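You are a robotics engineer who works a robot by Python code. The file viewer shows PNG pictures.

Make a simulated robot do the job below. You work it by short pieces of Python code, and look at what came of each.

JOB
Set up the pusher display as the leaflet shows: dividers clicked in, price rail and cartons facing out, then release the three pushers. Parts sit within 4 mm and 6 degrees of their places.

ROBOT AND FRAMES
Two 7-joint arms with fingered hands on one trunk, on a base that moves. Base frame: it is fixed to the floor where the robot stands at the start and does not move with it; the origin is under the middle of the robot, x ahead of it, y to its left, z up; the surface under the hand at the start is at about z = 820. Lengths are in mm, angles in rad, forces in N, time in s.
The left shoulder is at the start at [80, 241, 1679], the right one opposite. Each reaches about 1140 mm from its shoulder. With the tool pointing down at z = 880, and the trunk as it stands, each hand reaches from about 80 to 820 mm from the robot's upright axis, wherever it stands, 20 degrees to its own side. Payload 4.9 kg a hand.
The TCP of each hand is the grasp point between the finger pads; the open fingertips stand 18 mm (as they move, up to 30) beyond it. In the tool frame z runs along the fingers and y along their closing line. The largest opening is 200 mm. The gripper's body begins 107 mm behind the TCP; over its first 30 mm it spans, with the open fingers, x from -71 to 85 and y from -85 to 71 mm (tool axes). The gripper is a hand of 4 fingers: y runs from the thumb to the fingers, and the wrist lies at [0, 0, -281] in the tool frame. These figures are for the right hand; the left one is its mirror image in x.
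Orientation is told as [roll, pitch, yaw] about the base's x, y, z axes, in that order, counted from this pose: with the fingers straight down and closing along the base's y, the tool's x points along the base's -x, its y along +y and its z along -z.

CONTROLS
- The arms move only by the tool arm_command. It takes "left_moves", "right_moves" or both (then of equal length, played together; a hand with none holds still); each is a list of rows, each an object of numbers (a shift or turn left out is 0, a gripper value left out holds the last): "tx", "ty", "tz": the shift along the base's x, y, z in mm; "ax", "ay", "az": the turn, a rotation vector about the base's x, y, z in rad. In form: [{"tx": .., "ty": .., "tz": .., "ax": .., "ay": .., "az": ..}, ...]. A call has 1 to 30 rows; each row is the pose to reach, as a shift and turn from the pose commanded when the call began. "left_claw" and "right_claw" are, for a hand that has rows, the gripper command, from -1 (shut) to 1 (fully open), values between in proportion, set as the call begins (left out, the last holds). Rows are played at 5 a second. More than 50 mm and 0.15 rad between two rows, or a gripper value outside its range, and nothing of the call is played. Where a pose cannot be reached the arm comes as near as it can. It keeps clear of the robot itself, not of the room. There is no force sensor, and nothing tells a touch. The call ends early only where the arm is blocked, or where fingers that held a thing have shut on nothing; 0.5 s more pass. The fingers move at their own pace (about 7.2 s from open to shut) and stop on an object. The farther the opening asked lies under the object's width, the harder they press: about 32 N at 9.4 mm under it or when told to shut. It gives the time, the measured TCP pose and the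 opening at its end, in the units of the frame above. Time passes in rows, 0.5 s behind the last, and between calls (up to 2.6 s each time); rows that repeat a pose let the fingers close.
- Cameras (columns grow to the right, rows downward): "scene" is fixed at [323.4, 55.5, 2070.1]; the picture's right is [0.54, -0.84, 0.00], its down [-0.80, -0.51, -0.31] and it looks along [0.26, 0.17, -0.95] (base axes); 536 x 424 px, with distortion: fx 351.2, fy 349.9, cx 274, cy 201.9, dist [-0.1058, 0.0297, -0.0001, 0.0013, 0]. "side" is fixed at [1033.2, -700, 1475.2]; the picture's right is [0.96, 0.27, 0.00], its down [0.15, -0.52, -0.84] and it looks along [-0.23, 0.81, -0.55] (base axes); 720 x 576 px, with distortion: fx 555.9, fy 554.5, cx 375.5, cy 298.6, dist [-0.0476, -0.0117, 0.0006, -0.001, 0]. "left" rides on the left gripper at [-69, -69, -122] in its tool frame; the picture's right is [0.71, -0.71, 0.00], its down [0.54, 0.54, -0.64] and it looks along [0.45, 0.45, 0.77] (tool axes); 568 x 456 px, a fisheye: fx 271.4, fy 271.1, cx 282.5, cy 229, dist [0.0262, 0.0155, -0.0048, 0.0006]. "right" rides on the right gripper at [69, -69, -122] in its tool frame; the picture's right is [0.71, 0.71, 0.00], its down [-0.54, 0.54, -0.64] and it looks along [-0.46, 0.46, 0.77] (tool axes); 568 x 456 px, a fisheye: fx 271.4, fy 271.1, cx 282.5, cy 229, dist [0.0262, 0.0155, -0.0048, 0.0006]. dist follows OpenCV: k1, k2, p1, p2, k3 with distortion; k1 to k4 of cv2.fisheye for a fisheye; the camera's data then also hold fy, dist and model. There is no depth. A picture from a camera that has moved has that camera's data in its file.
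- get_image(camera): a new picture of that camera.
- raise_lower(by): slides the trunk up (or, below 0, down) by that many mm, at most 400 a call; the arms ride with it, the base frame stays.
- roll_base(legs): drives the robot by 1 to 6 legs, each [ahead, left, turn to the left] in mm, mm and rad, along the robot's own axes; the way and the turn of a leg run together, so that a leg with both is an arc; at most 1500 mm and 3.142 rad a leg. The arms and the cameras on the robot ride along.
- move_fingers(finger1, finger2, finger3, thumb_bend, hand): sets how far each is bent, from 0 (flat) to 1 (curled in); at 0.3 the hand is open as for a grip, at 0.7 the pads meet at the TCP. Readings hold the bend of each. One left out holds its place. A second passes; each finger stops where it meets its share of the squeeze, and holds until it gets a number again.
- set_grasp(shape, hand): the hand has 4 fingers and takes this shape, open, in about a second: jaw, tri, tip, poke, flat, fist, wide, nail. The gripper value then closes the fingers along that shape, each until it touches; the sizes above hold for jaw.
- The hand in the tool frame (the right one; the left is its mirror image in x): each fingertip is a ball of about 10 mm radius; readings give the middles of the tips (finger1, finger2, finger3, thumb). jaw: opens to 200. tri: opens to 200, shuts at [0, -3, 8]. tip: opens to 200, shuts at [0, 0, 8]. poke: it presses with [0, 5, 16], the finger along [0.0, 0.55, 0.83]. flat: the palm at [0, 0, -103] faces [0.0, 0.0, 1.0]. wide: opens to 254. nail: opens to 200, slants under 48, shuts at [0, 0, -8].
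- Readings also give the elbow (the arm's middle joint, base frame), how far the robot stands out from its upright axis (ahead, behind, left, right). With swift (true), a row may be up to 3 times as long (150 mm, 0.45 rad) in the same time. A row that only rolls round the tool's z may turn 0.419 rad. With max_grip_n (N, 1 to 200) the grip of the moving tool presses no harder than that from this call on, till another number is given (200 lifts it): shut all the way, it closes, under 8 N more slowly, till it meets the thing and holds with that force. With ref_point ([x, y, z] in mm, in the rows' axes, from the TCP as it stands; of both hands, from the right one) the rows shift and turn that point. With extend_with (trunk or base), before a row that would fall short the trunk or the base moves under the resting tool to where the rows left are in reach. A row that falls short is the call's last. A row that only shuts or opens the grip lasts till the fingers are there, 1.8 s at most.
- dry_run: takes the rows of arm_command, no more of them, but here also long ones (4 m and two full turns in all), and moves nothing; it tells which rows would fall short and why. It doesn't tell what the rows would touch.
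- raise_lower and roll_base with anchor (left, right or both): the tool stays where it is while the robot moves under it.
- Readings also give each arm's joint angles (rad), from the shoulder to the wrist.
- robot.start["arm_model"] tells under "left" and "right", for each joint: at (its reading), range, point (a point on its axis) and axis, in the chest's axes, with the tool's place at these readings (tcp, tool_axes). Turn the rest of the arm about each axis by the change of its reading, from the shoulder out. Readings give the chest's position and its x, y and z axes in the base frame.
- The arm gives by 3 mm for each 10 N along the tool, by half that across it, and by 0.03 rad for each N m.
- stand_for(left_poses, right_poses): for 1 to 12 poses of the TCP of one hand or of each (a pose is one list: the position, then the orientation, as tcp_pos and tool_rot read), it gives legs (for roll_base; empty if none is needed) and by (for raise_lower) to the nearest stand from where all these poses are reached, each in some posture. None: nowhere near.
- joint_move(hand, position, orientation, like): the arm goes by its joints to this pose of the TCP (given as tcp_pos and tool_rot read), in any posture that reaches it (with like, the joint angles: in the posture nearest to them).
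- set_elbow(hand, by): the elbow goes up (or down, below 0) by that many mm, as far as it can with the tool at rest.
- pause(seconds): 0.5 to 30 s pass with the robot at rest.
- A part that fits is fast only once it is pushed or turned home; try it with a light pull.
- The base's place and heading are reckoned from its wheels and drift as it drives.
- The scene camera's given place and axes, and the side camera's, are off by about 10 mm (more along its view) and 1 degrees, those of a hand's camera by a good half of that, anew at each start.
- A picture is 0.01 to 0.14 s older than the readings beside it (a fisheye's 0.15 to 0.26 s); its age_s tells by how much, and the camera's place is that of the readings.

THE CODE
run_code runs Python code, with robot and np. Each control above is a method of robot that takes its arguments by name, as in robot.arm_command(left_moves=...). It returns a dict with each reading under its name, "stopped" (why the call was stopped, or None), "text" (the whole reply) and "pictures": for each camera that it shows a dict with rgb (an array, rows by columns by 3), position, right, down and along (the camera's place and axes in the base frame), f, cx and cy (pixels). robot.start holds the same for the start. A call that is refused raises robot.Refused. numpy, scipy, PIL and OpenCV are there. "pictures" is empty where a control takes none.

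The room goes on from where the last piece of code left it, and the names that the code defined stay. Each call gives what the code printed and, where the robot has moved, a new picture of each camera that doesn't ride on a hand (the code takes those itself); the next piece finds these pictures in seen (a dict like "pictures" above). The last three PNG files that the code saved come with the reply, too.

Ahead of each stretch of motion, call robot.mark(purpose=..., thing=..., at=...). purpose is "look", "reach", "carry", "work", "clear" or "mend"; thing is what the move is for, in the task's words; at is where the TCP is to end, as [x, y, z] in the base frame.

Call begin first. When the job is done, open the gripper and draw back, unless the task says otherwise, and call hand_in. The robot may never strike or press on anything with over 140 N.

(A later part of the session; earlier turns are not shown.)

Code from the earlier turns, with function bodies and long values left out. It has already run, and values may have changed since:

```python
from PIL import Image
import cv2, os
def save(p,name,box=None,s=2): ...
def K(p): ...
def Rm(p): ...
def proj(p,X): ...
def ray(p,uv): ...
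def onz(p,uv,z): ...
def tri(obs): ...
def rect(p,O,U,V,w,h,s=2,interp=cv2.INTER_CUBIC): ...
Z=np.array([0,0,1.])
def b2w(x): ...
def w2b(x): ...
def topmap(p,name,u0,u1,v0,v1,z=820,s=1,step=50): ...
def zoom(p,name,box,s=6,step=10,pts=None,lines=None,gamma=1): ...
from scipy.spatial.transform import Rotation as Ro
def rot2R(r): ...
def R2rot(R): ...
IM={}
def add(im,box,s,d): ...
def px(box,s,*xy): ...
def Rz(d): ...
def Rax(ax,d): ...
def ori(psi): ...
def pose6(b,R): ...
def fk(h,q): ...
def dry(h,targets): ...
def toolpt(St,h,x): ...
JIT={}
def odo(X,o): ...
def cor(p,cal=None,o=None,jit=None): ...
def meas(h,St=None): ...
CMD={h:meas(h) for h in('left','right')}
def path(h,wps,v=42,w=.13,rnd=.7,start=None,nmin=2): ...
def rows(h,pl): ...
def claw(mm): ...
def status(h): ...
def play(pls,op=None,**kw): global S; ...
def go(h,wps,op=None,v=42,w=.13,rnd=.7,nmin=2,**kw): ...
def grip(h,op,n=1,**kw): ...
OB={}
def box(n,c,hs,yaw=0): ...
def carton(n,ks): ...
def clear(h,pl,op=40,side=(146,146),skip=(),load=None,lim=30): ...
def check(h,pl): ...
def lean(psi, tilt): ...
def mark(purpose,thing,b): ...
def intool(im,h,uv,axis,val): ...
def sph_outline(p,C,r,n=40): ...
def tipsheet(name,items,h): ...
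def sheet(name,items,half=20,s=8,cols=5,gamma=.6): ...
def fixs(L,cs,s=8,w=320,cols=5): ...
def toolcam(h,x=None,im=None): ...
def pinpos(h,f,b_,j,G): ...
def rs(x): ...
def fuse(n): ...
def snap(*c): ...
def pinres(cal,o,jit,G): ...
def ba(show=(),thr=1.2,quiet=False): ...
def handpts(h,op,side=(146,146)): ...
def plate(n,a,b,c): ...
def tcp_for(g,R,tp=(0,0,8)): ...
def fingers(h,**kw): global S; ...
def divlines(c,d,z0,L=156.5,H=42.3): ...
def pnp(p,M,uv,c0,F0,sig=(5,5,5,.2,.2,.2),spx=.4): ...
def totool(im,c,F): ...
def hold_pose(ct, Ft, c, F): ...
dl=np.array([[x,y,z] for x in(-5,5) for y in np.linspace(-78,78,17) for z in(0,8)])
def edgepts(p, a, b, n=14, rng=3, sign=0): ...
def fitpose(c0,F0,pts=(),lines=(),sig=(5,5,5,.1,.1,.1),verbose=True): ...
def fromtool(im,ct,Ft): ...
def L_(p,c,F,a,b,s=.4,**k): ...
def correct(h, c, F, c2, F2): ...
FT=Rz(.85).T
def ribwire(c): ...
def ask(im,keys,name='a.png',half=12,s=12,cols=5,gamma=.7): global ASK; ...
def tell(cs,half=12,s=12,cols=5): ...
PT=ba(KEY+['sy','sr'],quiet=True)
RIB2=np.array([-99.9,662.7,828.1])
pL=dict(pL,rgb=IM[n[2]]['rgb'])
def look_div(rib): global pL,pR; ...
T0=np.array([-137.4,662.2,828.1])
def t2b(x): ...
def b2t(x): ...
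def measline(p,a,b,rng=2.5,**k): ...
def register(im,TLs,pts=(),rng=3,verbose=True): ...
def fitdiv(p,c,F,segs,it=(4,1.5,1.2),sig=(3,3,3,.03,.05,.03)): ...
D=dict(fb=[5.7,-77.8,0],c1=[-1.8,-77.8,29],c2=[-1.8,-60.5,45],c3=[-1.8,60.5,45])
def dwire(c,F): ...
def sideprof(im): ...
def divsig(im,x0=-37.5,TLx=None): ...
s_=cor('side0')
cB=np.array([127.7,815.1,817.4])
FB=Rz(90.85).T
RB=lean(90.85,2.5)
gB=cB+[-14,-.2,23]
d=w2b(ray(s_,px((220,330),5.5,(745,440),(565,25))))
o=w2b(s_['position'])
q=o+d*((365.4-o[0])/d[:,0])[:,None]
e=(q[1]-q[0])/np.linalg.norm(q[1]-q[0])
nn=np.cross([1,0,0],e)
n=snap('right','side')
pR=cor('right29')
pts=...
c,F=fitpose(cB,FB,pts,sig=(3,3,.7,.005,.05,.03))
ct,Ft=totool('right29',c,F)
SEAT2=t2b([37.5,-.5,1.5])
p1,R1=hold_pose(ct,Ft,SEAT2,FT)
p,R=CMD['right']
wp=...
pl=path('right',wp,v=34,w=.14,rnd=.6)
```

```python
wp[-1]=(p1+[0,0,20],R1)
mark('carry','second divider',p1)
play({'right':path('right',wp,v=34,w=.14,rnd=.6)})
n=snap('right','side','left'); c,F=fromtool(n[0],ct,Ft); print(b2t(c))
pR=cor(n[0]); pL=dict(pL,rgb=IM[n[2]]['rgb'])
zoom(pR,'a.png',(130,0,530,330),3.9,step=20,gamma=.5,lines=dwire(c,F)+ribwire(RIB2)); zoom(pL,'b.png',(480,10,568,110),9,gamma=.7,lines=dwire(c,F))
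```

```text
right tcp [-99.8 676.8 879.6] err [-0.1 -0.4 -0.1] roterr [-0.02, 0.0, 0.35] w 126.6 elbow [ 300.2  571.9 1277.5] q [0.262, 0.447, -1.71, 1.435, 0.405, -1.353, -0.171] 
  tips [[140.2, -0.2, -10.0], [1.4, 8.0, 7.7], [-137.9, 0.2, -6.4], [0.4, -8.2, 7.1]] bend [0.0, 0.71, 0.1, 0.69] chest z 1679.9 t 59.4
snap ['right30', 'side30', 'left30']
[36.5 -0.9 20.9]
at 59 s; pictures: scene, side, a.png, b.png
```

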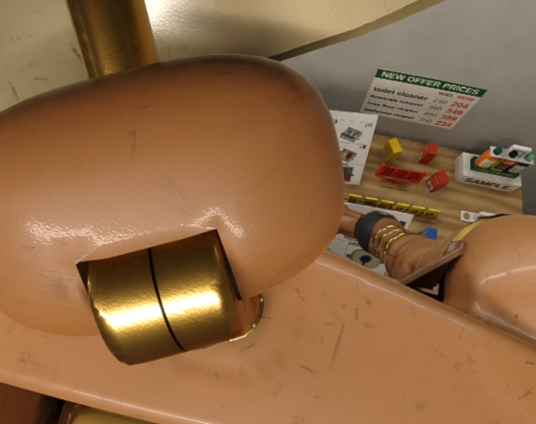

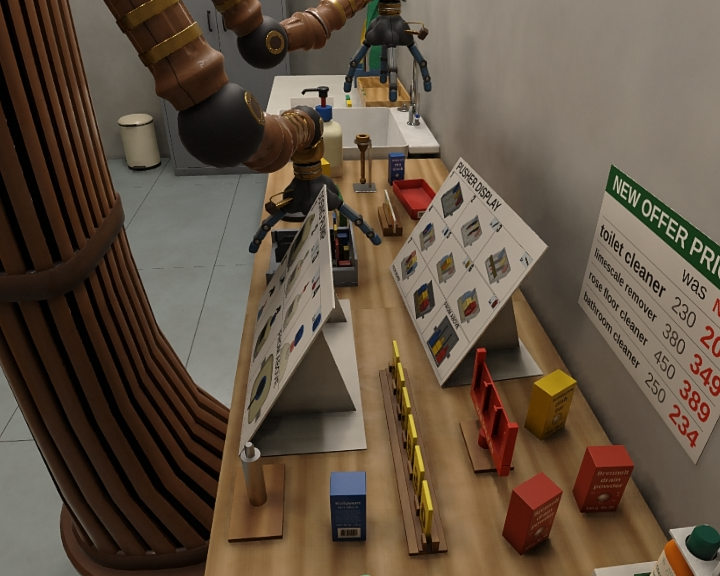

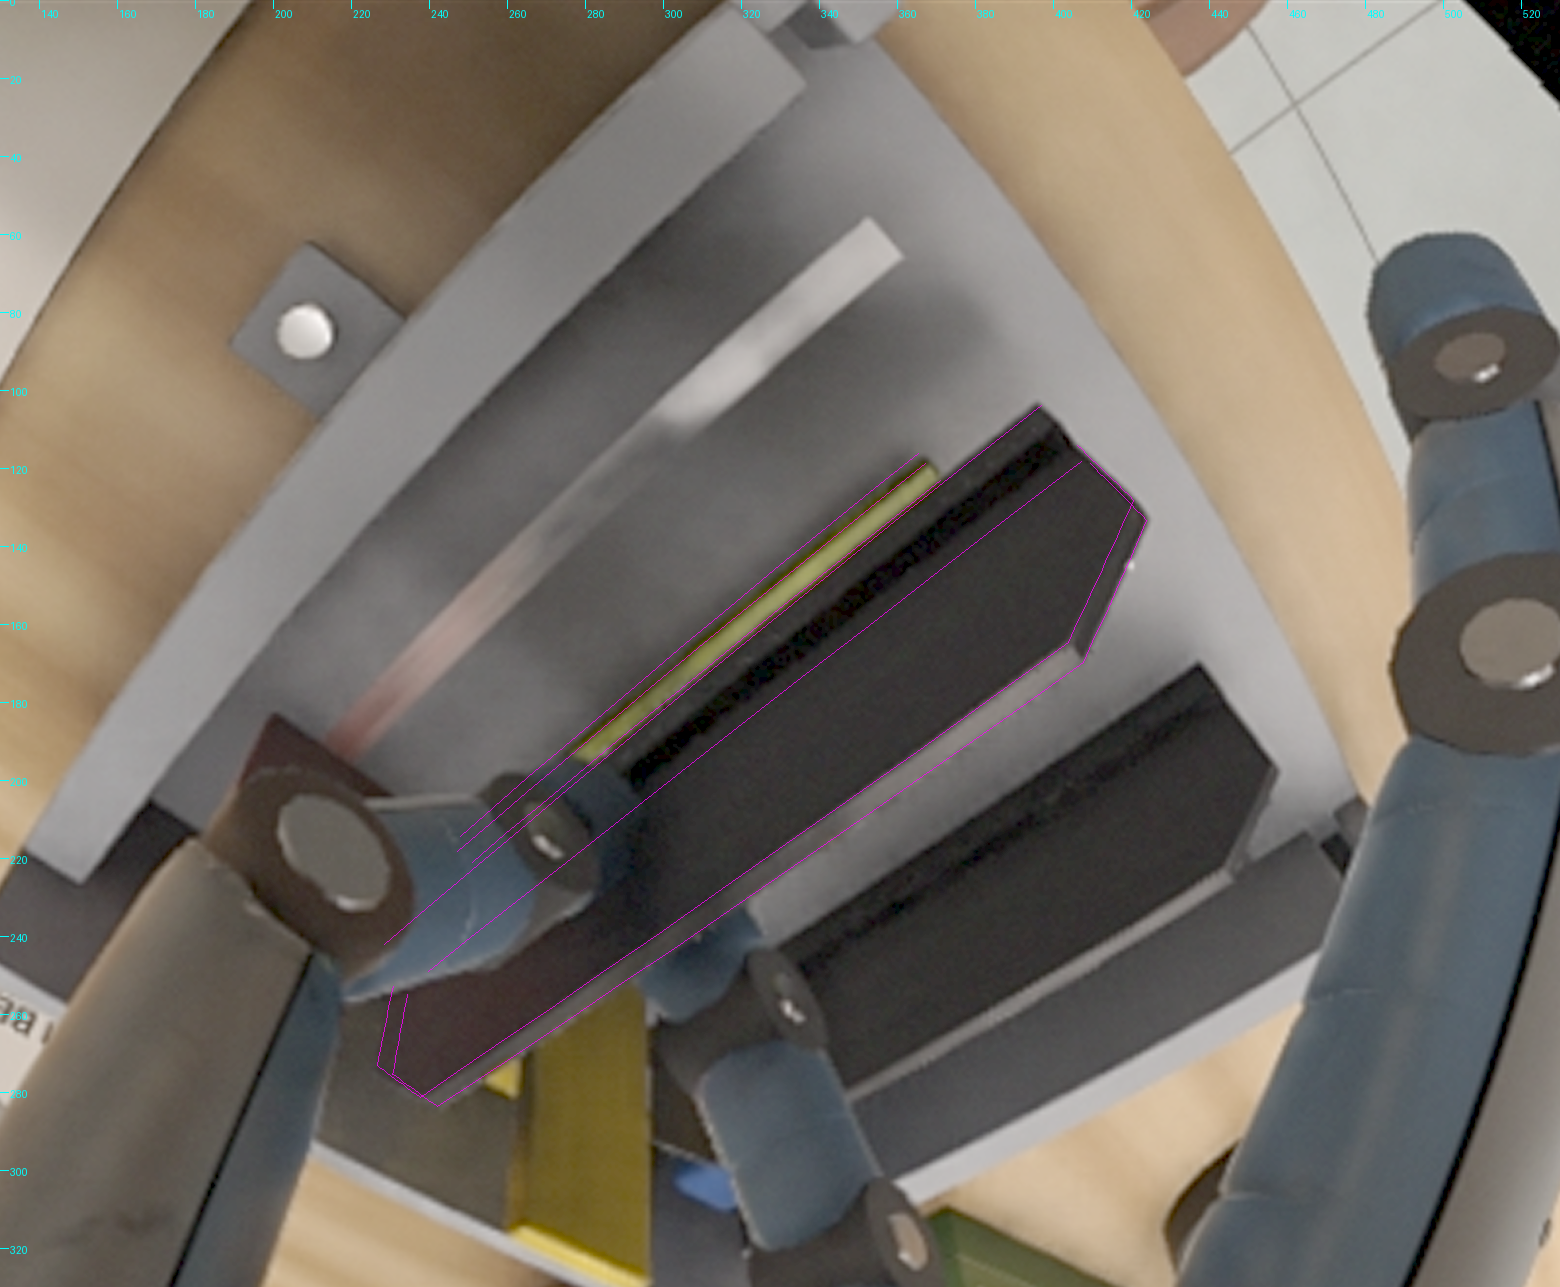

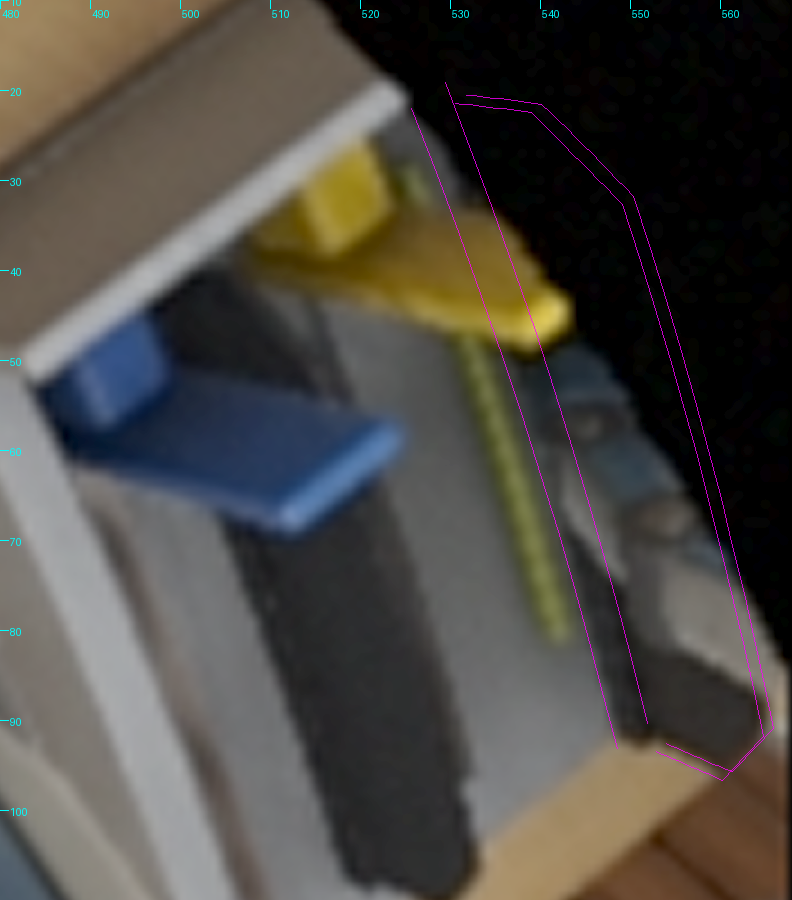

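```python
TL4=[([67.4,-74,.2],[67.4,-45,.2]),([75.4,-74,.2],[75.4,-45,.2]),([67.4,10,.2],[67.4,45,.2]),([75.4,10,.2],[75.4,45,.2]),([69,-77.5,.2],[74,-77.5,.2]),([-60,-96,0],[80,-96,0]),([-31,-72,1.5],[-31,10,1.5]),([-38.4,-55,46.5],[-38.4,10,46.5]),([-92.6,-60,32],[-92.6,10,32]),([-36,-78.4,8],[-36,-78.4,26])]
pR=register('right30',TL4)
pts=[(pR,D[k],px((130,0),3.9,xy)[0],.5) for k,xy in dict(fb=(1039,402),c1=(1149,518),c2=(1083,662),c3=(441,1107)).items()]
c,F=fitpose(c+w2b(JIT['right30'][:3]@IM['right30']['Rn']),F,pts,sig=(1,1,.5,.005,.02,.02)); print(b2t(c),np.degrees(Ro.from_matrix((F@FT.T).T).as_rotvec()))
for z in(32,):
    print('right wall/slot',b2t(w2b(onz(pR,px((130,0),3.9,(807,84),(857,42),(805,45),(82,884),(22,850)),T0[2]+z))))
```

```text
reg right30 [0.  0.4 0.4] [0.02, 0.0, -0.05] [1.  0.5 0.9 1.  0.4 0.7 0.4 1.3 0.8 0.5]
fit shift [ 0.3 -0.2 -0. ] rot [-0.1 -0.6  0.4] sd [0.4 0.2 0.3 0.2 0.6 0.3] res [0.7 1.2 0.4 0.2]
[36.8 -0.6 21.3] [-0.1 -0.6  0.7]
right wall/slot [[100.  -80.4  32. ]
 [100.  -88.4  32. ]
 [103.6 -83.5  32. ]
 [ 99.5  97.5  32. ]
 [112.9  98.5  32. ]]
at 59 s; pictures: none, as the robot has not moved
```

```python
p2,R2=correct('right',c,F,t2b([37.8,-.55,1.5]),FT)
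mark('work','second divider',p2)
go('right',[(p2+Z*11,R2),(p2-Z*1,R2)],v=6,rnd=.3)
TL4=TL4[:7]+[([-38.4,-55,46.5],[-38.4,0,46.5])]+TL4[8:]
n=snap('right','scene'); divsig(n[0],37.5,TL4)
zoom(cor(n[0]),'a.png',(180,40,500,330),4,step=20,gamma=.5,lines=dwire(SEAT2,FT))
```

```text
right tcp [-100.3  677.5  859.7] err [-2.   0.3  0.8] roterr [0.2, 0.0, 0.14] w 126.6 elbow [ 294.8  564.1 1270.5] q [0.25, 0.431, -1.7, 1.381, 0.389, -1.3, -0.169] 
  tips [[140.2, -0.2, -10.0], [1.3, 7.7, 6.5], [-137.9, 0.2, -6.4], [0.4, -8.2, 7.1]] bend [0.0, 0.71, 0.1, 0.69] chest z 1680.0 t 60.7
snap ['right31', 'scene31']
right31 [-21.  597.7 975.9] foot,topF,topB,front [44.3, 37.18, 35.15, -78.5]
at 61 s; pictures: scene, side, a.png
```

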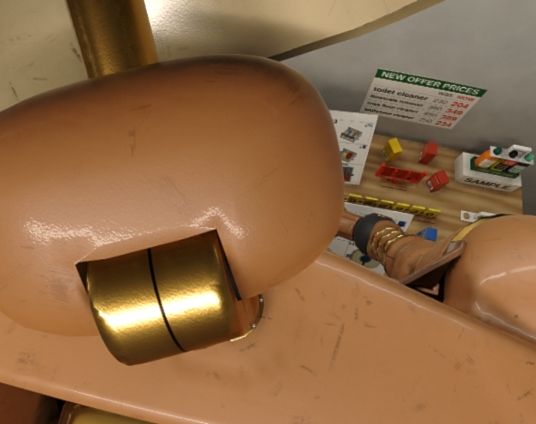

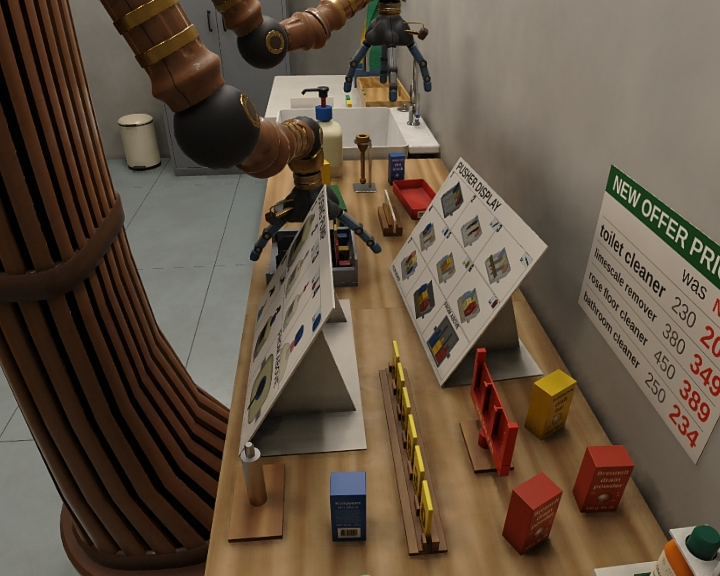

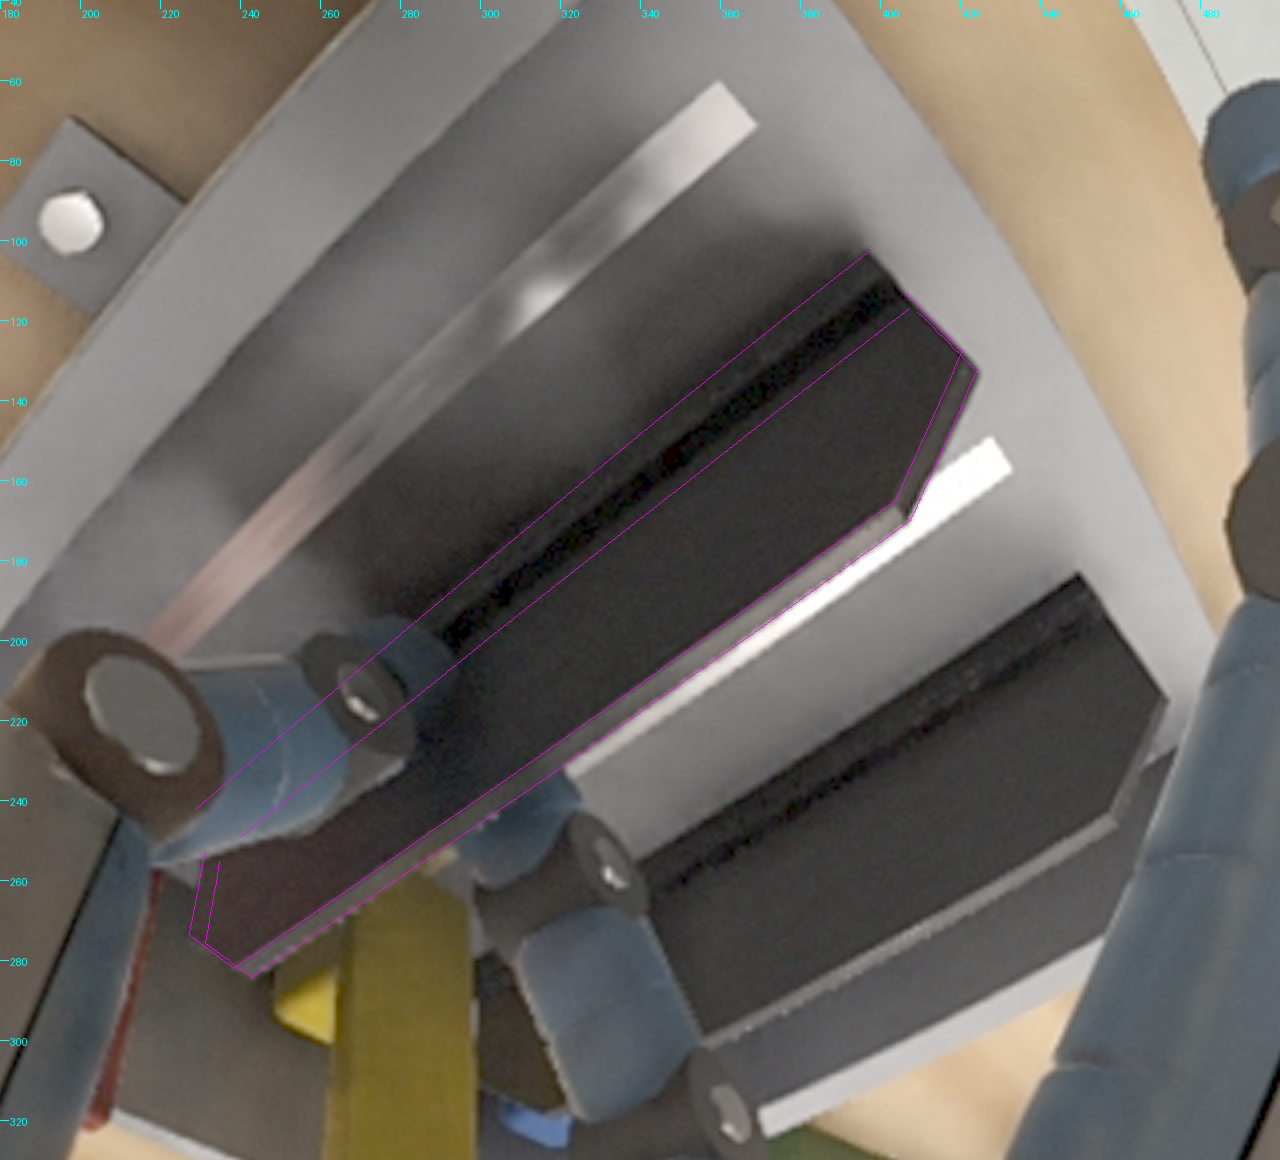

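```python
def headshift(a,b):
    f=lambda n: cv2.cvtColor(IM[n]['rgb'],cv2.COLOR_RGB2GRAY)[210:390,60:270].astype(np.float32)
    print('head',b,np.round(cv2.phaseCorrelate(f(a),f(b),cv2.createHanningWindow((210,180),cv2.CV_32F))[0],2).tolist())
off=w2b(cor('right30')['position'])[2]-879.7; print(off)
p,R=CMD['right']
go('right',[(p-Z*12,R)],v=4)
n=snap('right','scene'); divsig(n[0],37.5,TL4); headshift('scene31',n[1])
zc=w2b(cor(n[0])['position'])[2]
go('right',[([p[0],p[1],zc-off+2.9],R)],v=5)
n=snap('right','scene'); divsig(n[0],37.5,TL4); headshift('scene31',n[1]); headshift('scene26','scene25')
zoom(cor(n[0]),'a.png',(180,40,500,330),4,step=20,gamma=.5,lines=dwire(SEAT2,FT))
```

```text
117.52883698084042
right tcp [-100.5  676.6  858.6] err [-2.3 -0.6 11.7] roterr [0.26, 0.12, 0.09] w 126.2 elbow [ 292.2  564.4 1272.4] q [0.241, 0.429, -1.693, 1.368, 0.387, -1.29, -0.173] 
  tips [[140.2, -0.2, -10.0], [1.3, 7.7, 6.5], [-141.5, -0.5, -10.7], [0.1, -7.7, 5.9]] bend [0.0, 0.71, 0.0, 0.69] chest z 1678.7 t 62.1
snap ['right32', 'scene32']
right32 [-21.2 597.7 973. ] foot,topF,topB,front [43.97, 37.75, 35.77, -78.17]
head scene32 [5.59, 15.44]
right tcp [-100.6  676.7  858. ] err [-2.3 -0.5 -0.3] roterr [0.15, 0.12, 0.14] w 126.4 elbow [ 290.8  564.1 1269.6] q [0.25, 0.428, -1.698, 1.379, 0.387, -1.299, -0.173] 
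  tips [[140.2, -0.2, -10.0], [1.3, 7.7, 6.5], [-137.8, -0.5, -9.0], [0.7, -9.3, 5.4]] bend [0.0, 0.71, 0.11, 0.69] chest z 1679.0 t 63.1
snap ['right33', 'scene33']
right33 [-21.5 598.  974.3] foot,topF,topB,front [43.79, 37.85, 35.78, -78.22]
head scene33 [2.42, 0.99]
head scene25 [5.75, 17.94]
at 63 s; pictures: scene, side, a.png
```

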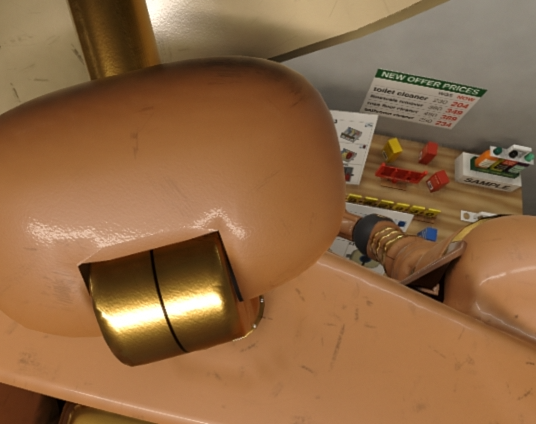

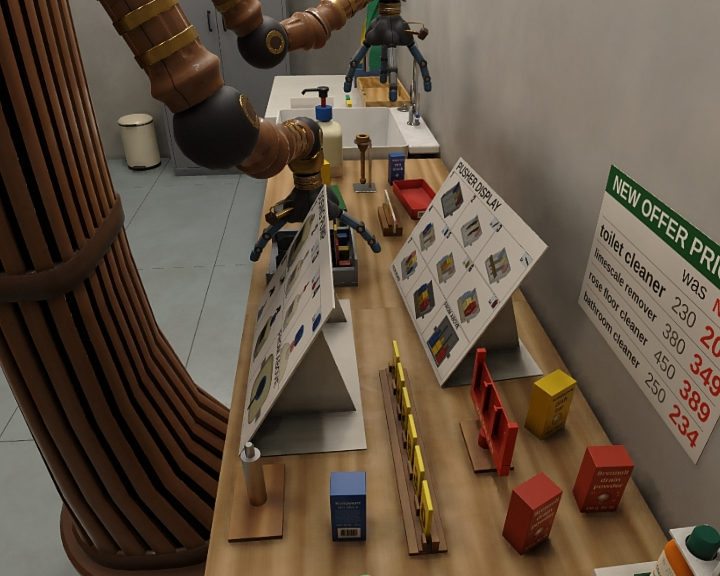

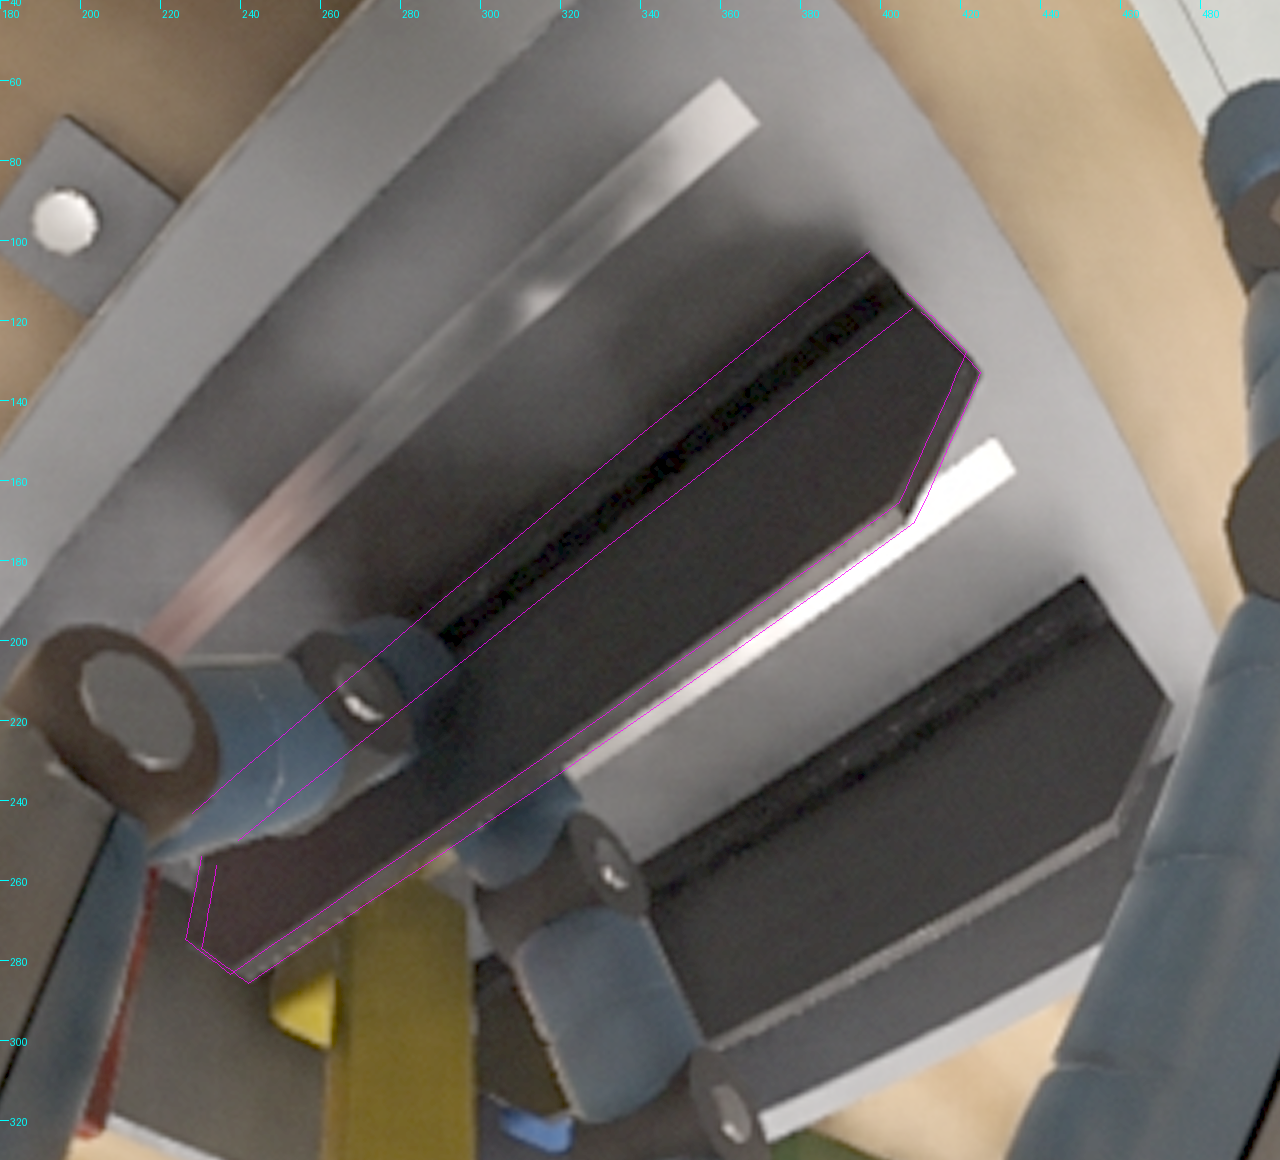

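```python
p,R=CMD['right']
play({'right':[(p+Z*1.3,R)]})
n=snap('right','scene'); divsig(n[0],37.5,TL4); headshift('scene31',n[1])
Image.fromarray(rect(cor('right4'),b2w([-450,872.5,890]),b2w(Rz(.9)[:,0]),-Z,230,75,6)).save('a.png')
Image.fromarray(rect(cor('right6'),b2w([-450,869.8,890]),b2w(Rz(.9)[:,0]),-Z,230,75,6)).save('b.png')
zoom(IM['right5'],'c.png',(360,200,450,330),9,gamma=.7)
```

```text
right tcp [-100.5  676.7  858.3] err [-2.2 -0.5 -1.3] roterr [0.15, 0.12, 0.14] w 126.4 elbow [ 290.8  564.1 1269.6] q [0.25, 0.428, -1.698, 1.379, 0.387, -1.299, -0.173] 
  tips [[140.2, -0.2, -10.0], [1.3, 7.7, 6.5], [-137.8, -0.5, -9.0], [0.7, -9.3, 5.4]] bend [0.0, 0.71, 0.11, 0.69] chest z 1679.3 t 63.5
snap ['right34', 'scene34']
right34 [-21.5 598.1 974.5] foot,topF,topB,front [43.73, 38.02, 35.88, -78.22]
head scene34 [1.49, 1.96]
at 64 s; pictures: scene, side, a.png, b.png, c.png
```

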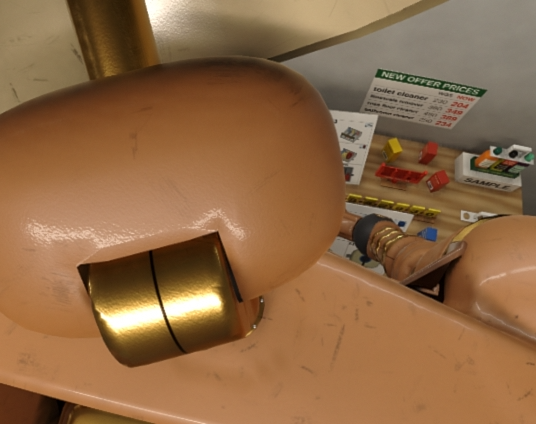

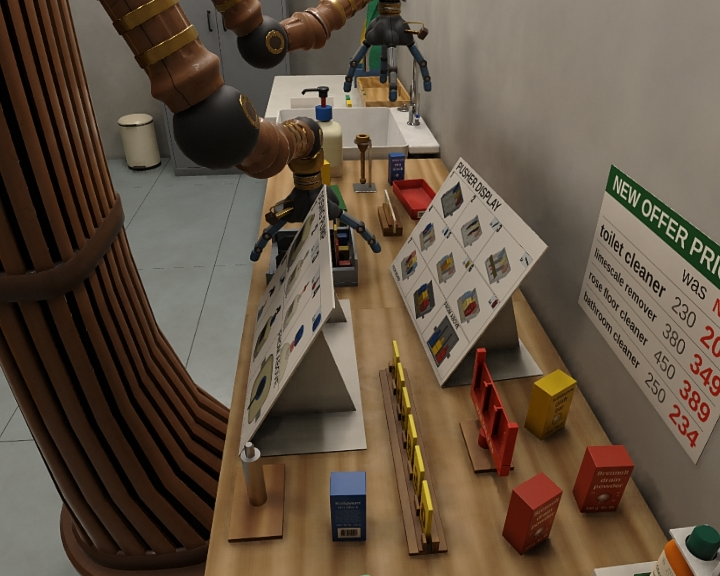

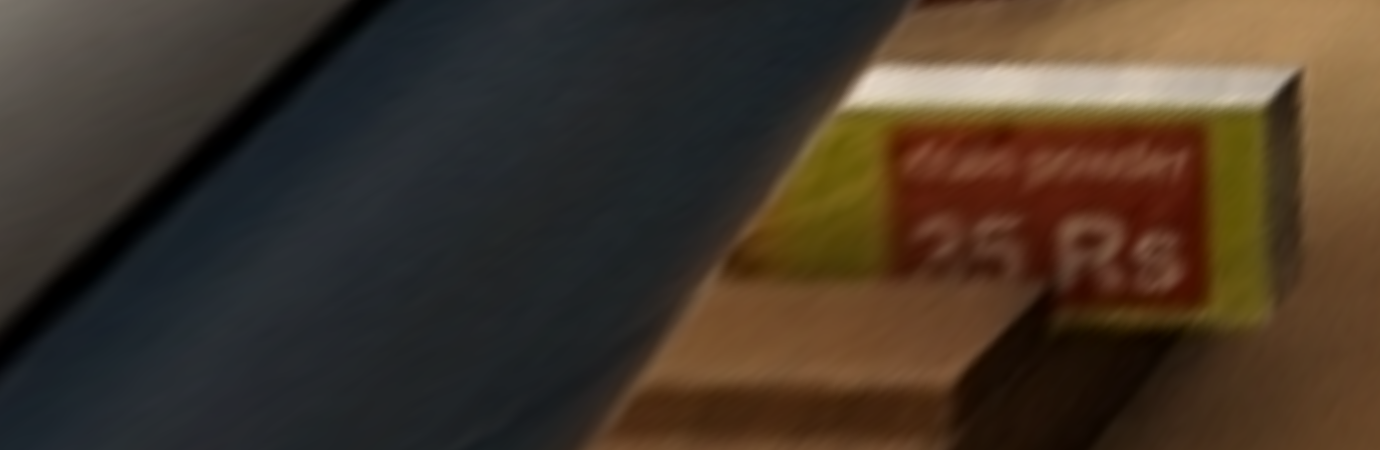

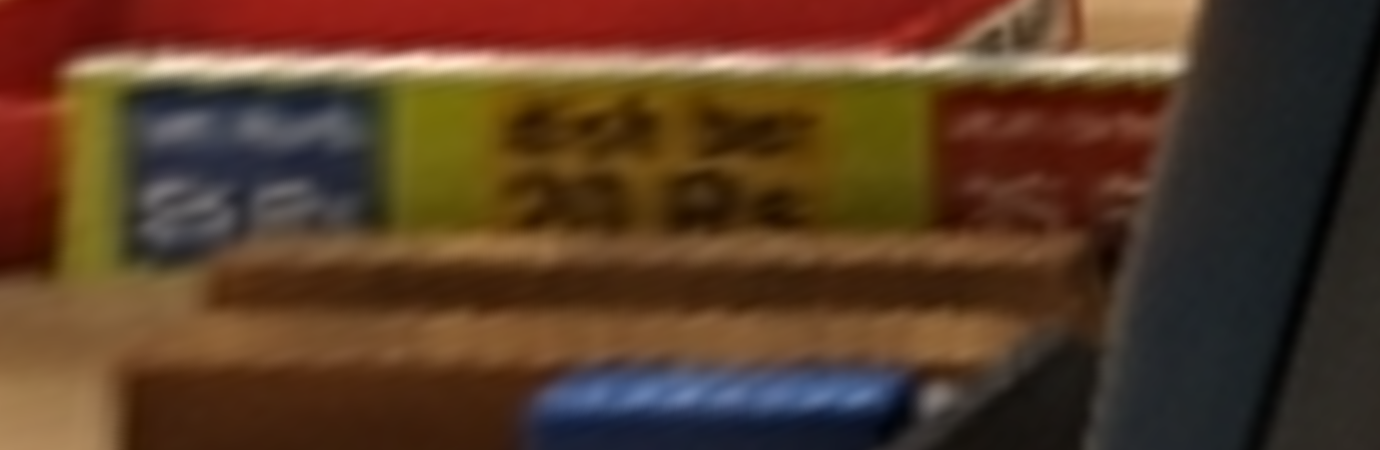

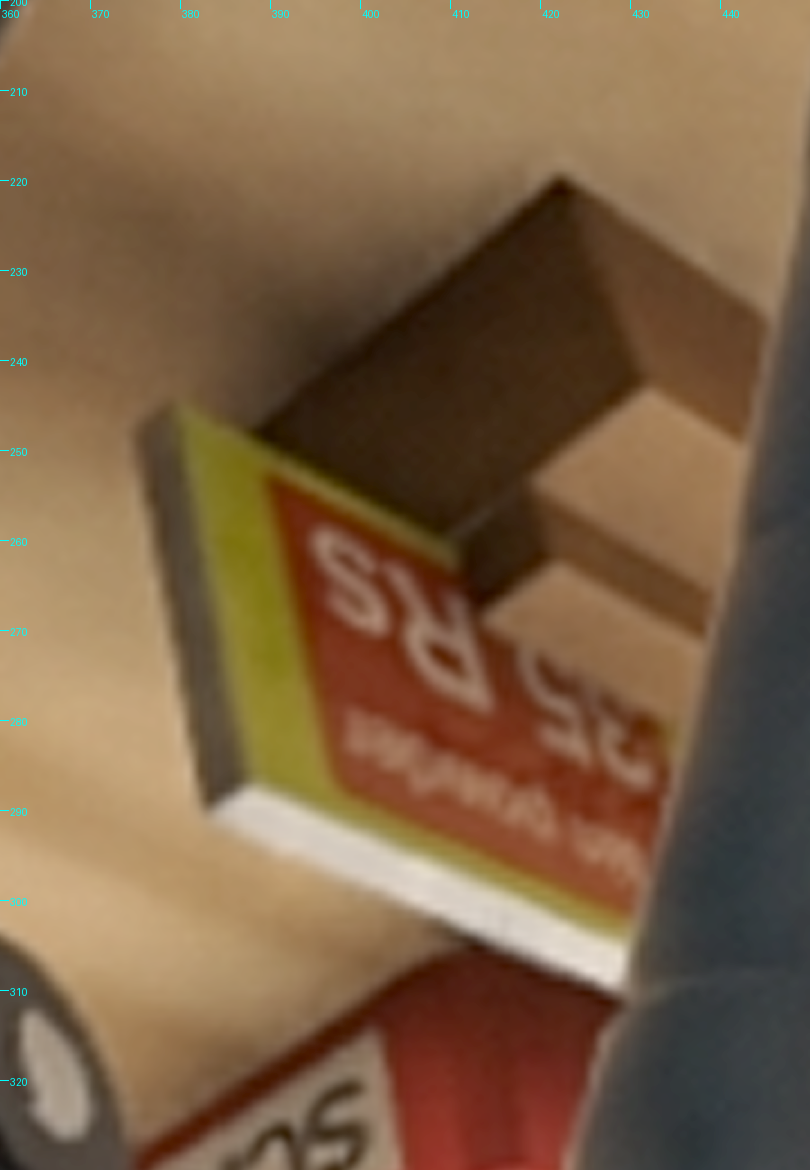

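```python
p,R=CMD['right']
play({'right':[(p+Z*.7,R)]})
n=snap('right','scene'); divsig(n[0],37.5,TL4); headshift('scene31',n[1])
```

```text
right tcp [-100.4  676.8  858.2] err [-2.2 -0.4 -2.1] roterr [0.2, -0.05, 0.08] w 126.4 elbow [ 290.8  564.1 1269.6] q [0.25, 0.428, -1.698, 1.379, 0.387, -1.299, -0.173] 
  tips [[140.2, -0.2, -10.0], [1.3, 7.7, 6.5], [-137.8, -0.5, -9.0], [0.7, -9.3, 5.4]] bend [0.0, 0.71, 0.11, 0.69] chest z 1679.3 t 63.8
snap ['right35', 'scene35']
right35 [-21.6 598.  974.9] foot,topF,topB,front [43.85, 37.97, 35.82, -78.23]
head scene35 [0.84, -0.14]
at 64 s; pictures: scene, side
```

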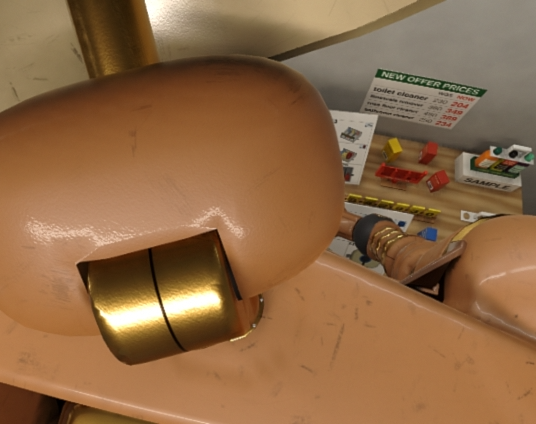

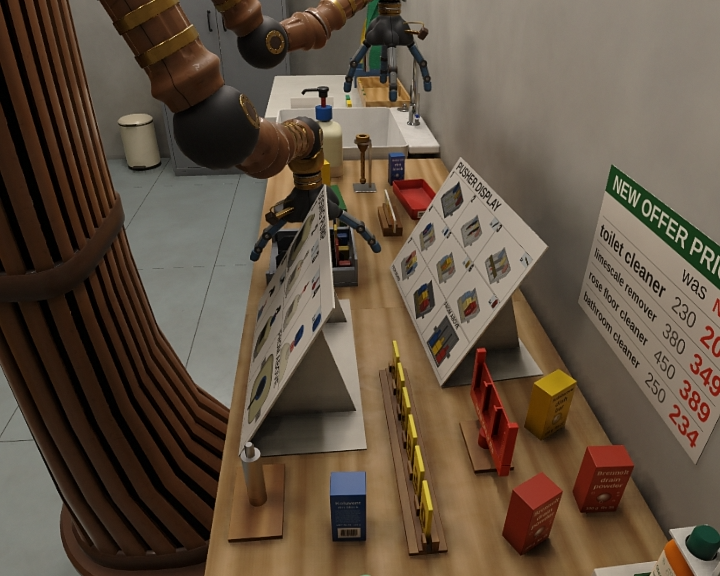

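```python
s_=cor('side0')
print('wall',w2b(onz(s_,px((440,330),5.5,(580,0),(735,250),(1130,940),(1265,1150)),817.2)),w2b(PT['tBL']))
print('funnel top',w2b(tri([(s_,px((300,120),6,(375,93))[0]),(cor('left1'),px((180,0),4,(403,783))[0]),(cor('scene0'),px((30,75),8,(643,497))[0])])[0]))
print('post',w2b(onz(cor('left1'),px((180,0),4,(368,553)),821)),'ring',w2b(onz(cor('left1'),px((180,0),4,(322,760),(484,760)),965)))
for n_,ks in dict(b1='b1a b1b b1c b1d',b2='b2a b2b b2c b2d',y1='y1a y1b y1c y1d',y2='y2a y2b y2c y2d',r2='r2a r2b_ r2c r2d').items(): carton(n_,ks.split())
zc_=PT['b2a'][2]; print(zc_)
for n_,xy in dict(r1=[(809,639),(1005,631),(1065,743),(860,752)],r2=[(399,879),(560,778),(673,884),(512,990)],y2=[(516,290),(651,211),(749,281),(611,362)],b2=[(609,779),(799,775),(801,903),(603,907)]).items():
    for i,X in enumerate(onz(s_,px((440 if n_!='b2' else 220,330),5.5,*xy),zc_)): PT['_%d'%i]=X
    carton(n_,['_0','_1','_2','_3'])
# rail end from the two close pictures
for a,b in [((248,781),(958,626)),((205,814),(946,637)),((177,402),(937,526))]:
    print(w2b(tri([(cor('right5'),px((360,200),9,a)[0]),(cor('right4'),px((60,40),3,b)[0])])[0]))
for z in(875,876,877,878): print(z,w2b(onz(cor('right5'),px((360,200),9,(248,781),(205,814)),z)).ravel())
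print(w2b(PT['railL']),w2b(PT['railR']))
print('redstand',w2b(tri([(s_,px((440,330),5.5,(226,107))[0]),(cor('scene0'),px((360,100),7,(163,445))[0])])[0]),w2b(tri([(s_,px((440,330),5.5,(400,522))[0]),(cor('scene0'),px((360,100),7,(460,503))[0])])[0]))
print('sample',w2b(tri([(s_,px((440,330),5.5,(847,1312))[0]),(cor('scene0'),px((360,100),7,(718,520))[0])])[0]),w2b(tri([(s_,px((440,330),5.5,(1262,1093))[0]),(cor('scene0'),px((360,100),7,(912,383))[0])])[0]),w2b(PT['pin']))
```

```text
wall [[ 169.3 1132.7  817.2]
 [ 308.3 1136.3  817.2]
 [ 578.3 1136.2  817.2]
 [ 639.9 1140.3  817.2]] [-874.7 1114.3  817. ]
funnel top [-606.   820.4  981.7]
post [[-604.7  841.4  821. ]] ring [[-625.6  837.9  965. ]
 [-587.9  800.8  965. ]]
b1 [-642.5  927.7  910.7] 42.8 35.2 long axis 99.0
b2 [582.6 718.5 910.7] 43.3 34.9 long axis 86.6
y1 [-593.2  692.6  911.2] 57.9 35.5 long axis 18.9
y2 [ 423.3 1040.4  911.2] 57.8 34.7 long axis 120.1
r2 [613.  949.  909.4] 49.4 35.1 long axis 116.8
910.6904979994841
r1 [ 569.8 1062.   910.7] 49.7 34.7 long axis 87.4
r2 [613.9 948.6 910.7] 50.9 34.6 long axis 117.7
y2 [ 422.8 1040.6  910.7] 57.7 34.9 long axis 120.0
b2 [582.5 718.6 910.7] 43.3 35.1 long axis 86.8
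[-228.6  868.   883.1]
[-228.6  871.9  883.4]
[-229.3  868.1  849.8]
875 [-238.8  875.6  875.  -239.3  880.3  875. ]
876 [-237.6  874.7  876.  -238.   879.3  876. ]
877 [-236.3  873.7  877.  -236.8  878.3  877. ]
878 [-235.   872.8  878.  -235.5  877.3  878. ]
[-440.5  871.8  878.1] [-233.9  875.4  878. ]
redstand [376.5 933.9 943.9] [534.8 935.7 943.1]
sample [705.4 989.1 883.9] [ 742.5 1019.6 1008.3] [530.1 595.6 932.5]
at 64 s; pictures: none, as the robot has not moved
```

```python
box('wall',[0,1129+50,1200],[2000,50,800],.8); box('funnel',[-606,820,900],[27,27,83],45); box('redstand',[456,932,881],[88,12,64],.8); box('sample',[835,1060,900],[130,70,150],.8); box('pin',[530,596,876],[14,14,58]); box('bottles',[830,710,900],[115,25,85])
box('div2',SEAT2+Z*22.5,[2,78,22.5],.85); box('rail',[-337.5,873.5,860],[103,2.5,18],.94); box('railstand',[-337.5,873.5,833],[74,26,16],.94)
cR=np.array([-337.5,873.5,842.]); FRl=Rz(.94).T
RL=ori(-89.06); gL=cR+[-7,-.1,24]
p,R=CMD['right']
Rb2=ori(-93.3); cb2=np.array([582.5,718.6,817.4])
wpR=[(p+[0,0,80],R),([-125,730,1000],Rz(-18)@R),([-110,820,1020],ori(-65)),([0,845,1025],ori(-90)),([430,845,1025],ori(-92)),([575,810,1020],Rb2),([590,740,1000],Rb2)]
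plR=path('right',wpR,v=42,w=.14)
plL=path('left',[([-400,875,1040],ori(-65)),(tcp_for(gL+Z*95,RL),RL),(tcp_for(gL+Z*45,RL),RL)],nmin=len(plR)+2)
clear('right',plR,24); clear('left',plL,np.maximum(24,200-5.5*np.arange(len(plL)))); check('right',plR); check('left',plL)
def between(plL,plR,opL=40,opR=40):
    n=max(len(plL),len(plR)); best=(1e9,)
    for i in range(n):
        (a,Ra),(b,Rb)=plL[min(i,len(plL)-1)],plR[min(i,len(plR)-1)]
        n1,c1,r1=handpts('left',opL); n2,c2,r2=handpts('right',opR)
        d=np.linalg.norm((a+w2b(c1@Ra.T))[:,None]-(b+w2b(c2@Rb.T))[None],axis=2)-r1[:,None]-r2[None]; j=np.unravel_index(d.argmin(),d.shape)
        best=min(best,(round(float(d.min())),n1[j[0]],n2[j[1]],i))
    print('hands',best)
between(plL,plR)
```

```text
clear 31 {'wallR': (24, 'thb', 0), 'div1': (29, 'f2b', 0), 'div2': (8, 'f2tip', 0), 'bottles': (17, 'f3tip', 30)}
clear 33 {'rail': (28, 'thtip', 32)}
every row is in reach
every row is in reach
hands (202, 'tha', 'f1tip', 11)
at 64 s; pictures: scene, side
```

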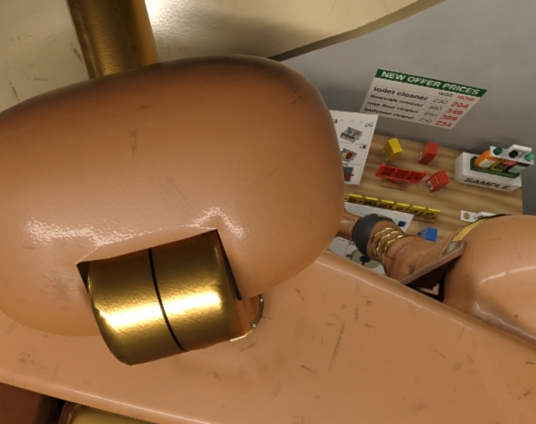

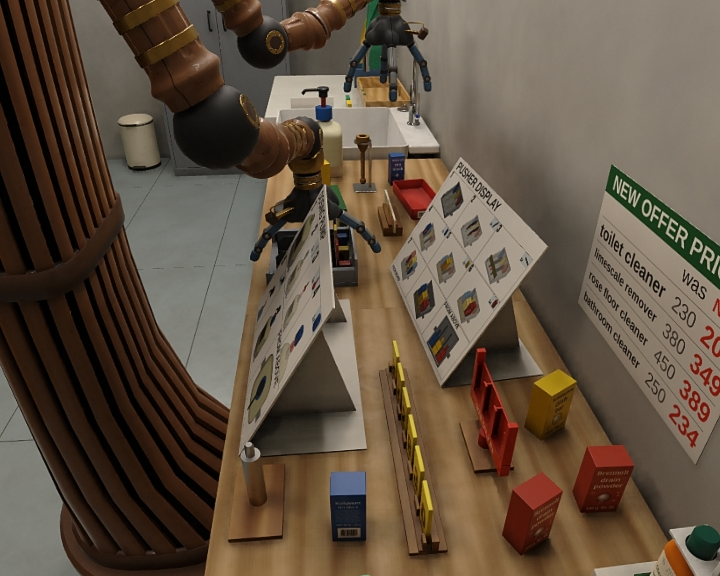

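```python
mark('clear','second divider',p+[0,0,80])
play({'right':[(p-Z*2,R)]*2},{'right':24})
S=robot.set_grasp(shape='tip',hand='left'); status('right')
n=snap('right'); divsig(n[0],37.5,TL4)
wpR=wpR[:-2]+[([575,800,1030],Rb2)]
plR=path('right',wpR,v=42,w=.14)
plL=path('left',[([-400,875,1040],ori(-65)),(tcp_for(gL+Z*95,RL),RL),(tcp_for(gL+Z*45,RL),RL)],nmin=30)
clear('right',plR,62)
mark('reach','price rail',tcp_for(gL,RL))
play({'left':plL,'right':plR},{'left':24,'right':62})
n=snap('left','right','side')
def boxwire(c,F,w,d,h):
    P_=[c+np.array([x*w/2,y*d/2,z*h])@F for z in(0,1) for x,y in[(-1,-1),(1,-1),(1,1),(-1,1)]]
    return [(b2w(P_[a]),b2w(P_[b])) for a,b in[(0,1),(1,2),(2,3),(3,0),(4,5),(5,6),(6,7),(7,4),(0,4),(1,5),(2,6),(3,7)]]
zoom(cor(n[0]),'a.png',(60,0,480,340),3.7,step=20,gamma=.8,lines=boxwire(cR,FRl,206,4.8,36)); zoom(cor(n[1]),'b.png',(0,0,568,456),2.5,step=20,gamma=.8,lines=boxwire(cb2,Rz(86.7).T,43.3,35,93.3))
```

```text
right tcp [-99.1 678.  858. ] err [-0.9  0.8 -0.3] roterr [0.2, -0.05, 0.08] w 11.1 elbow [ 294.3  559.  1269.6] q [0.246, 0.428, -1.695, 1.374, 0.387, -1.295, -0.173] 
  tips [[140.2, -0.2, -10.0], [1.5, 11.8, 7.2], [-139.4, 0.2, -9.5], [-0.7, -13.4, 5.7]] bend [0.0, 0.7, 0.1, 0.67] chest z 1679.3 t 64.7
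right tcp [-99.1 677.9 857.9] err [-0.9  0.7 -0.4] roterr [0.2, -0.05, 0.08] w 24.9 elbow [ 294.3  559.  1269.6] q [0.246, 0.428, -1.696, 1.374, 0.386, -1.295, -0.173] 
  tips [[146.1, 0.4, -12.7], [1.1, 22.7, 8.1], [-145.8, 0.2, -13.2], [0.2, -21.6, 7.9]] bend [0.0, 0.65, 0.0, 0.65] chest z 1679.4 t 65.7
snap ['right36']
right36 [-21.6 598.1 973.2] foot,topF,topB,front [43.91, 38.0, 35.94, -78.27]
clear 29 {'wallR': (9, 'thtip', 0), 'div1': (16, 'f2b', 0), 'div2': (27, 'f2tip', 0), 'py': (29, 'f2tip', 2)}
left tcp [-344.8  872.1  919.7] err [-0.3 -1.3  0.7] roterr [0.23, 0.06, 0.17] w 24.3 elbow [-226.3  472.2 1245.1] q [0.311, 0.15, -0.026, 1.421, 0.007, -1.564, -0.281] 
  tips [[-146.0, -0.1, -13.1], [0.2, 22.0, 8.1], [146.0, 0.6, -13.0], [0.4, -22.1, 9.2]] bend [0.0, 0.65, 0.0, 0.65] chest z 1679.2 t 72.8
right tcp [ 573.6  800.  1030.4] err [-1.4 -0.   0.4] roterr [-0.41, -0.15, 0.17] w 62.3 elbow [ 384.8  435.  1246.2] q [1.325, 0.171, -0.82, 1.719, 0.126, -1.834, -0.412] 
  tips [[146.1, 0.4, -12.7], [0.3, 40.2, 8.6], [-145.8, 0.2, -13.2], [-0.3, -41.1, 8.7]] bend [0.0, 0.58, 0.0, 0.58] chest z 1679.2 t 72.8
snap ['left37', 'right37', 'side37']
at 73 s; pictures: scene, side, a.png, b.png
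```

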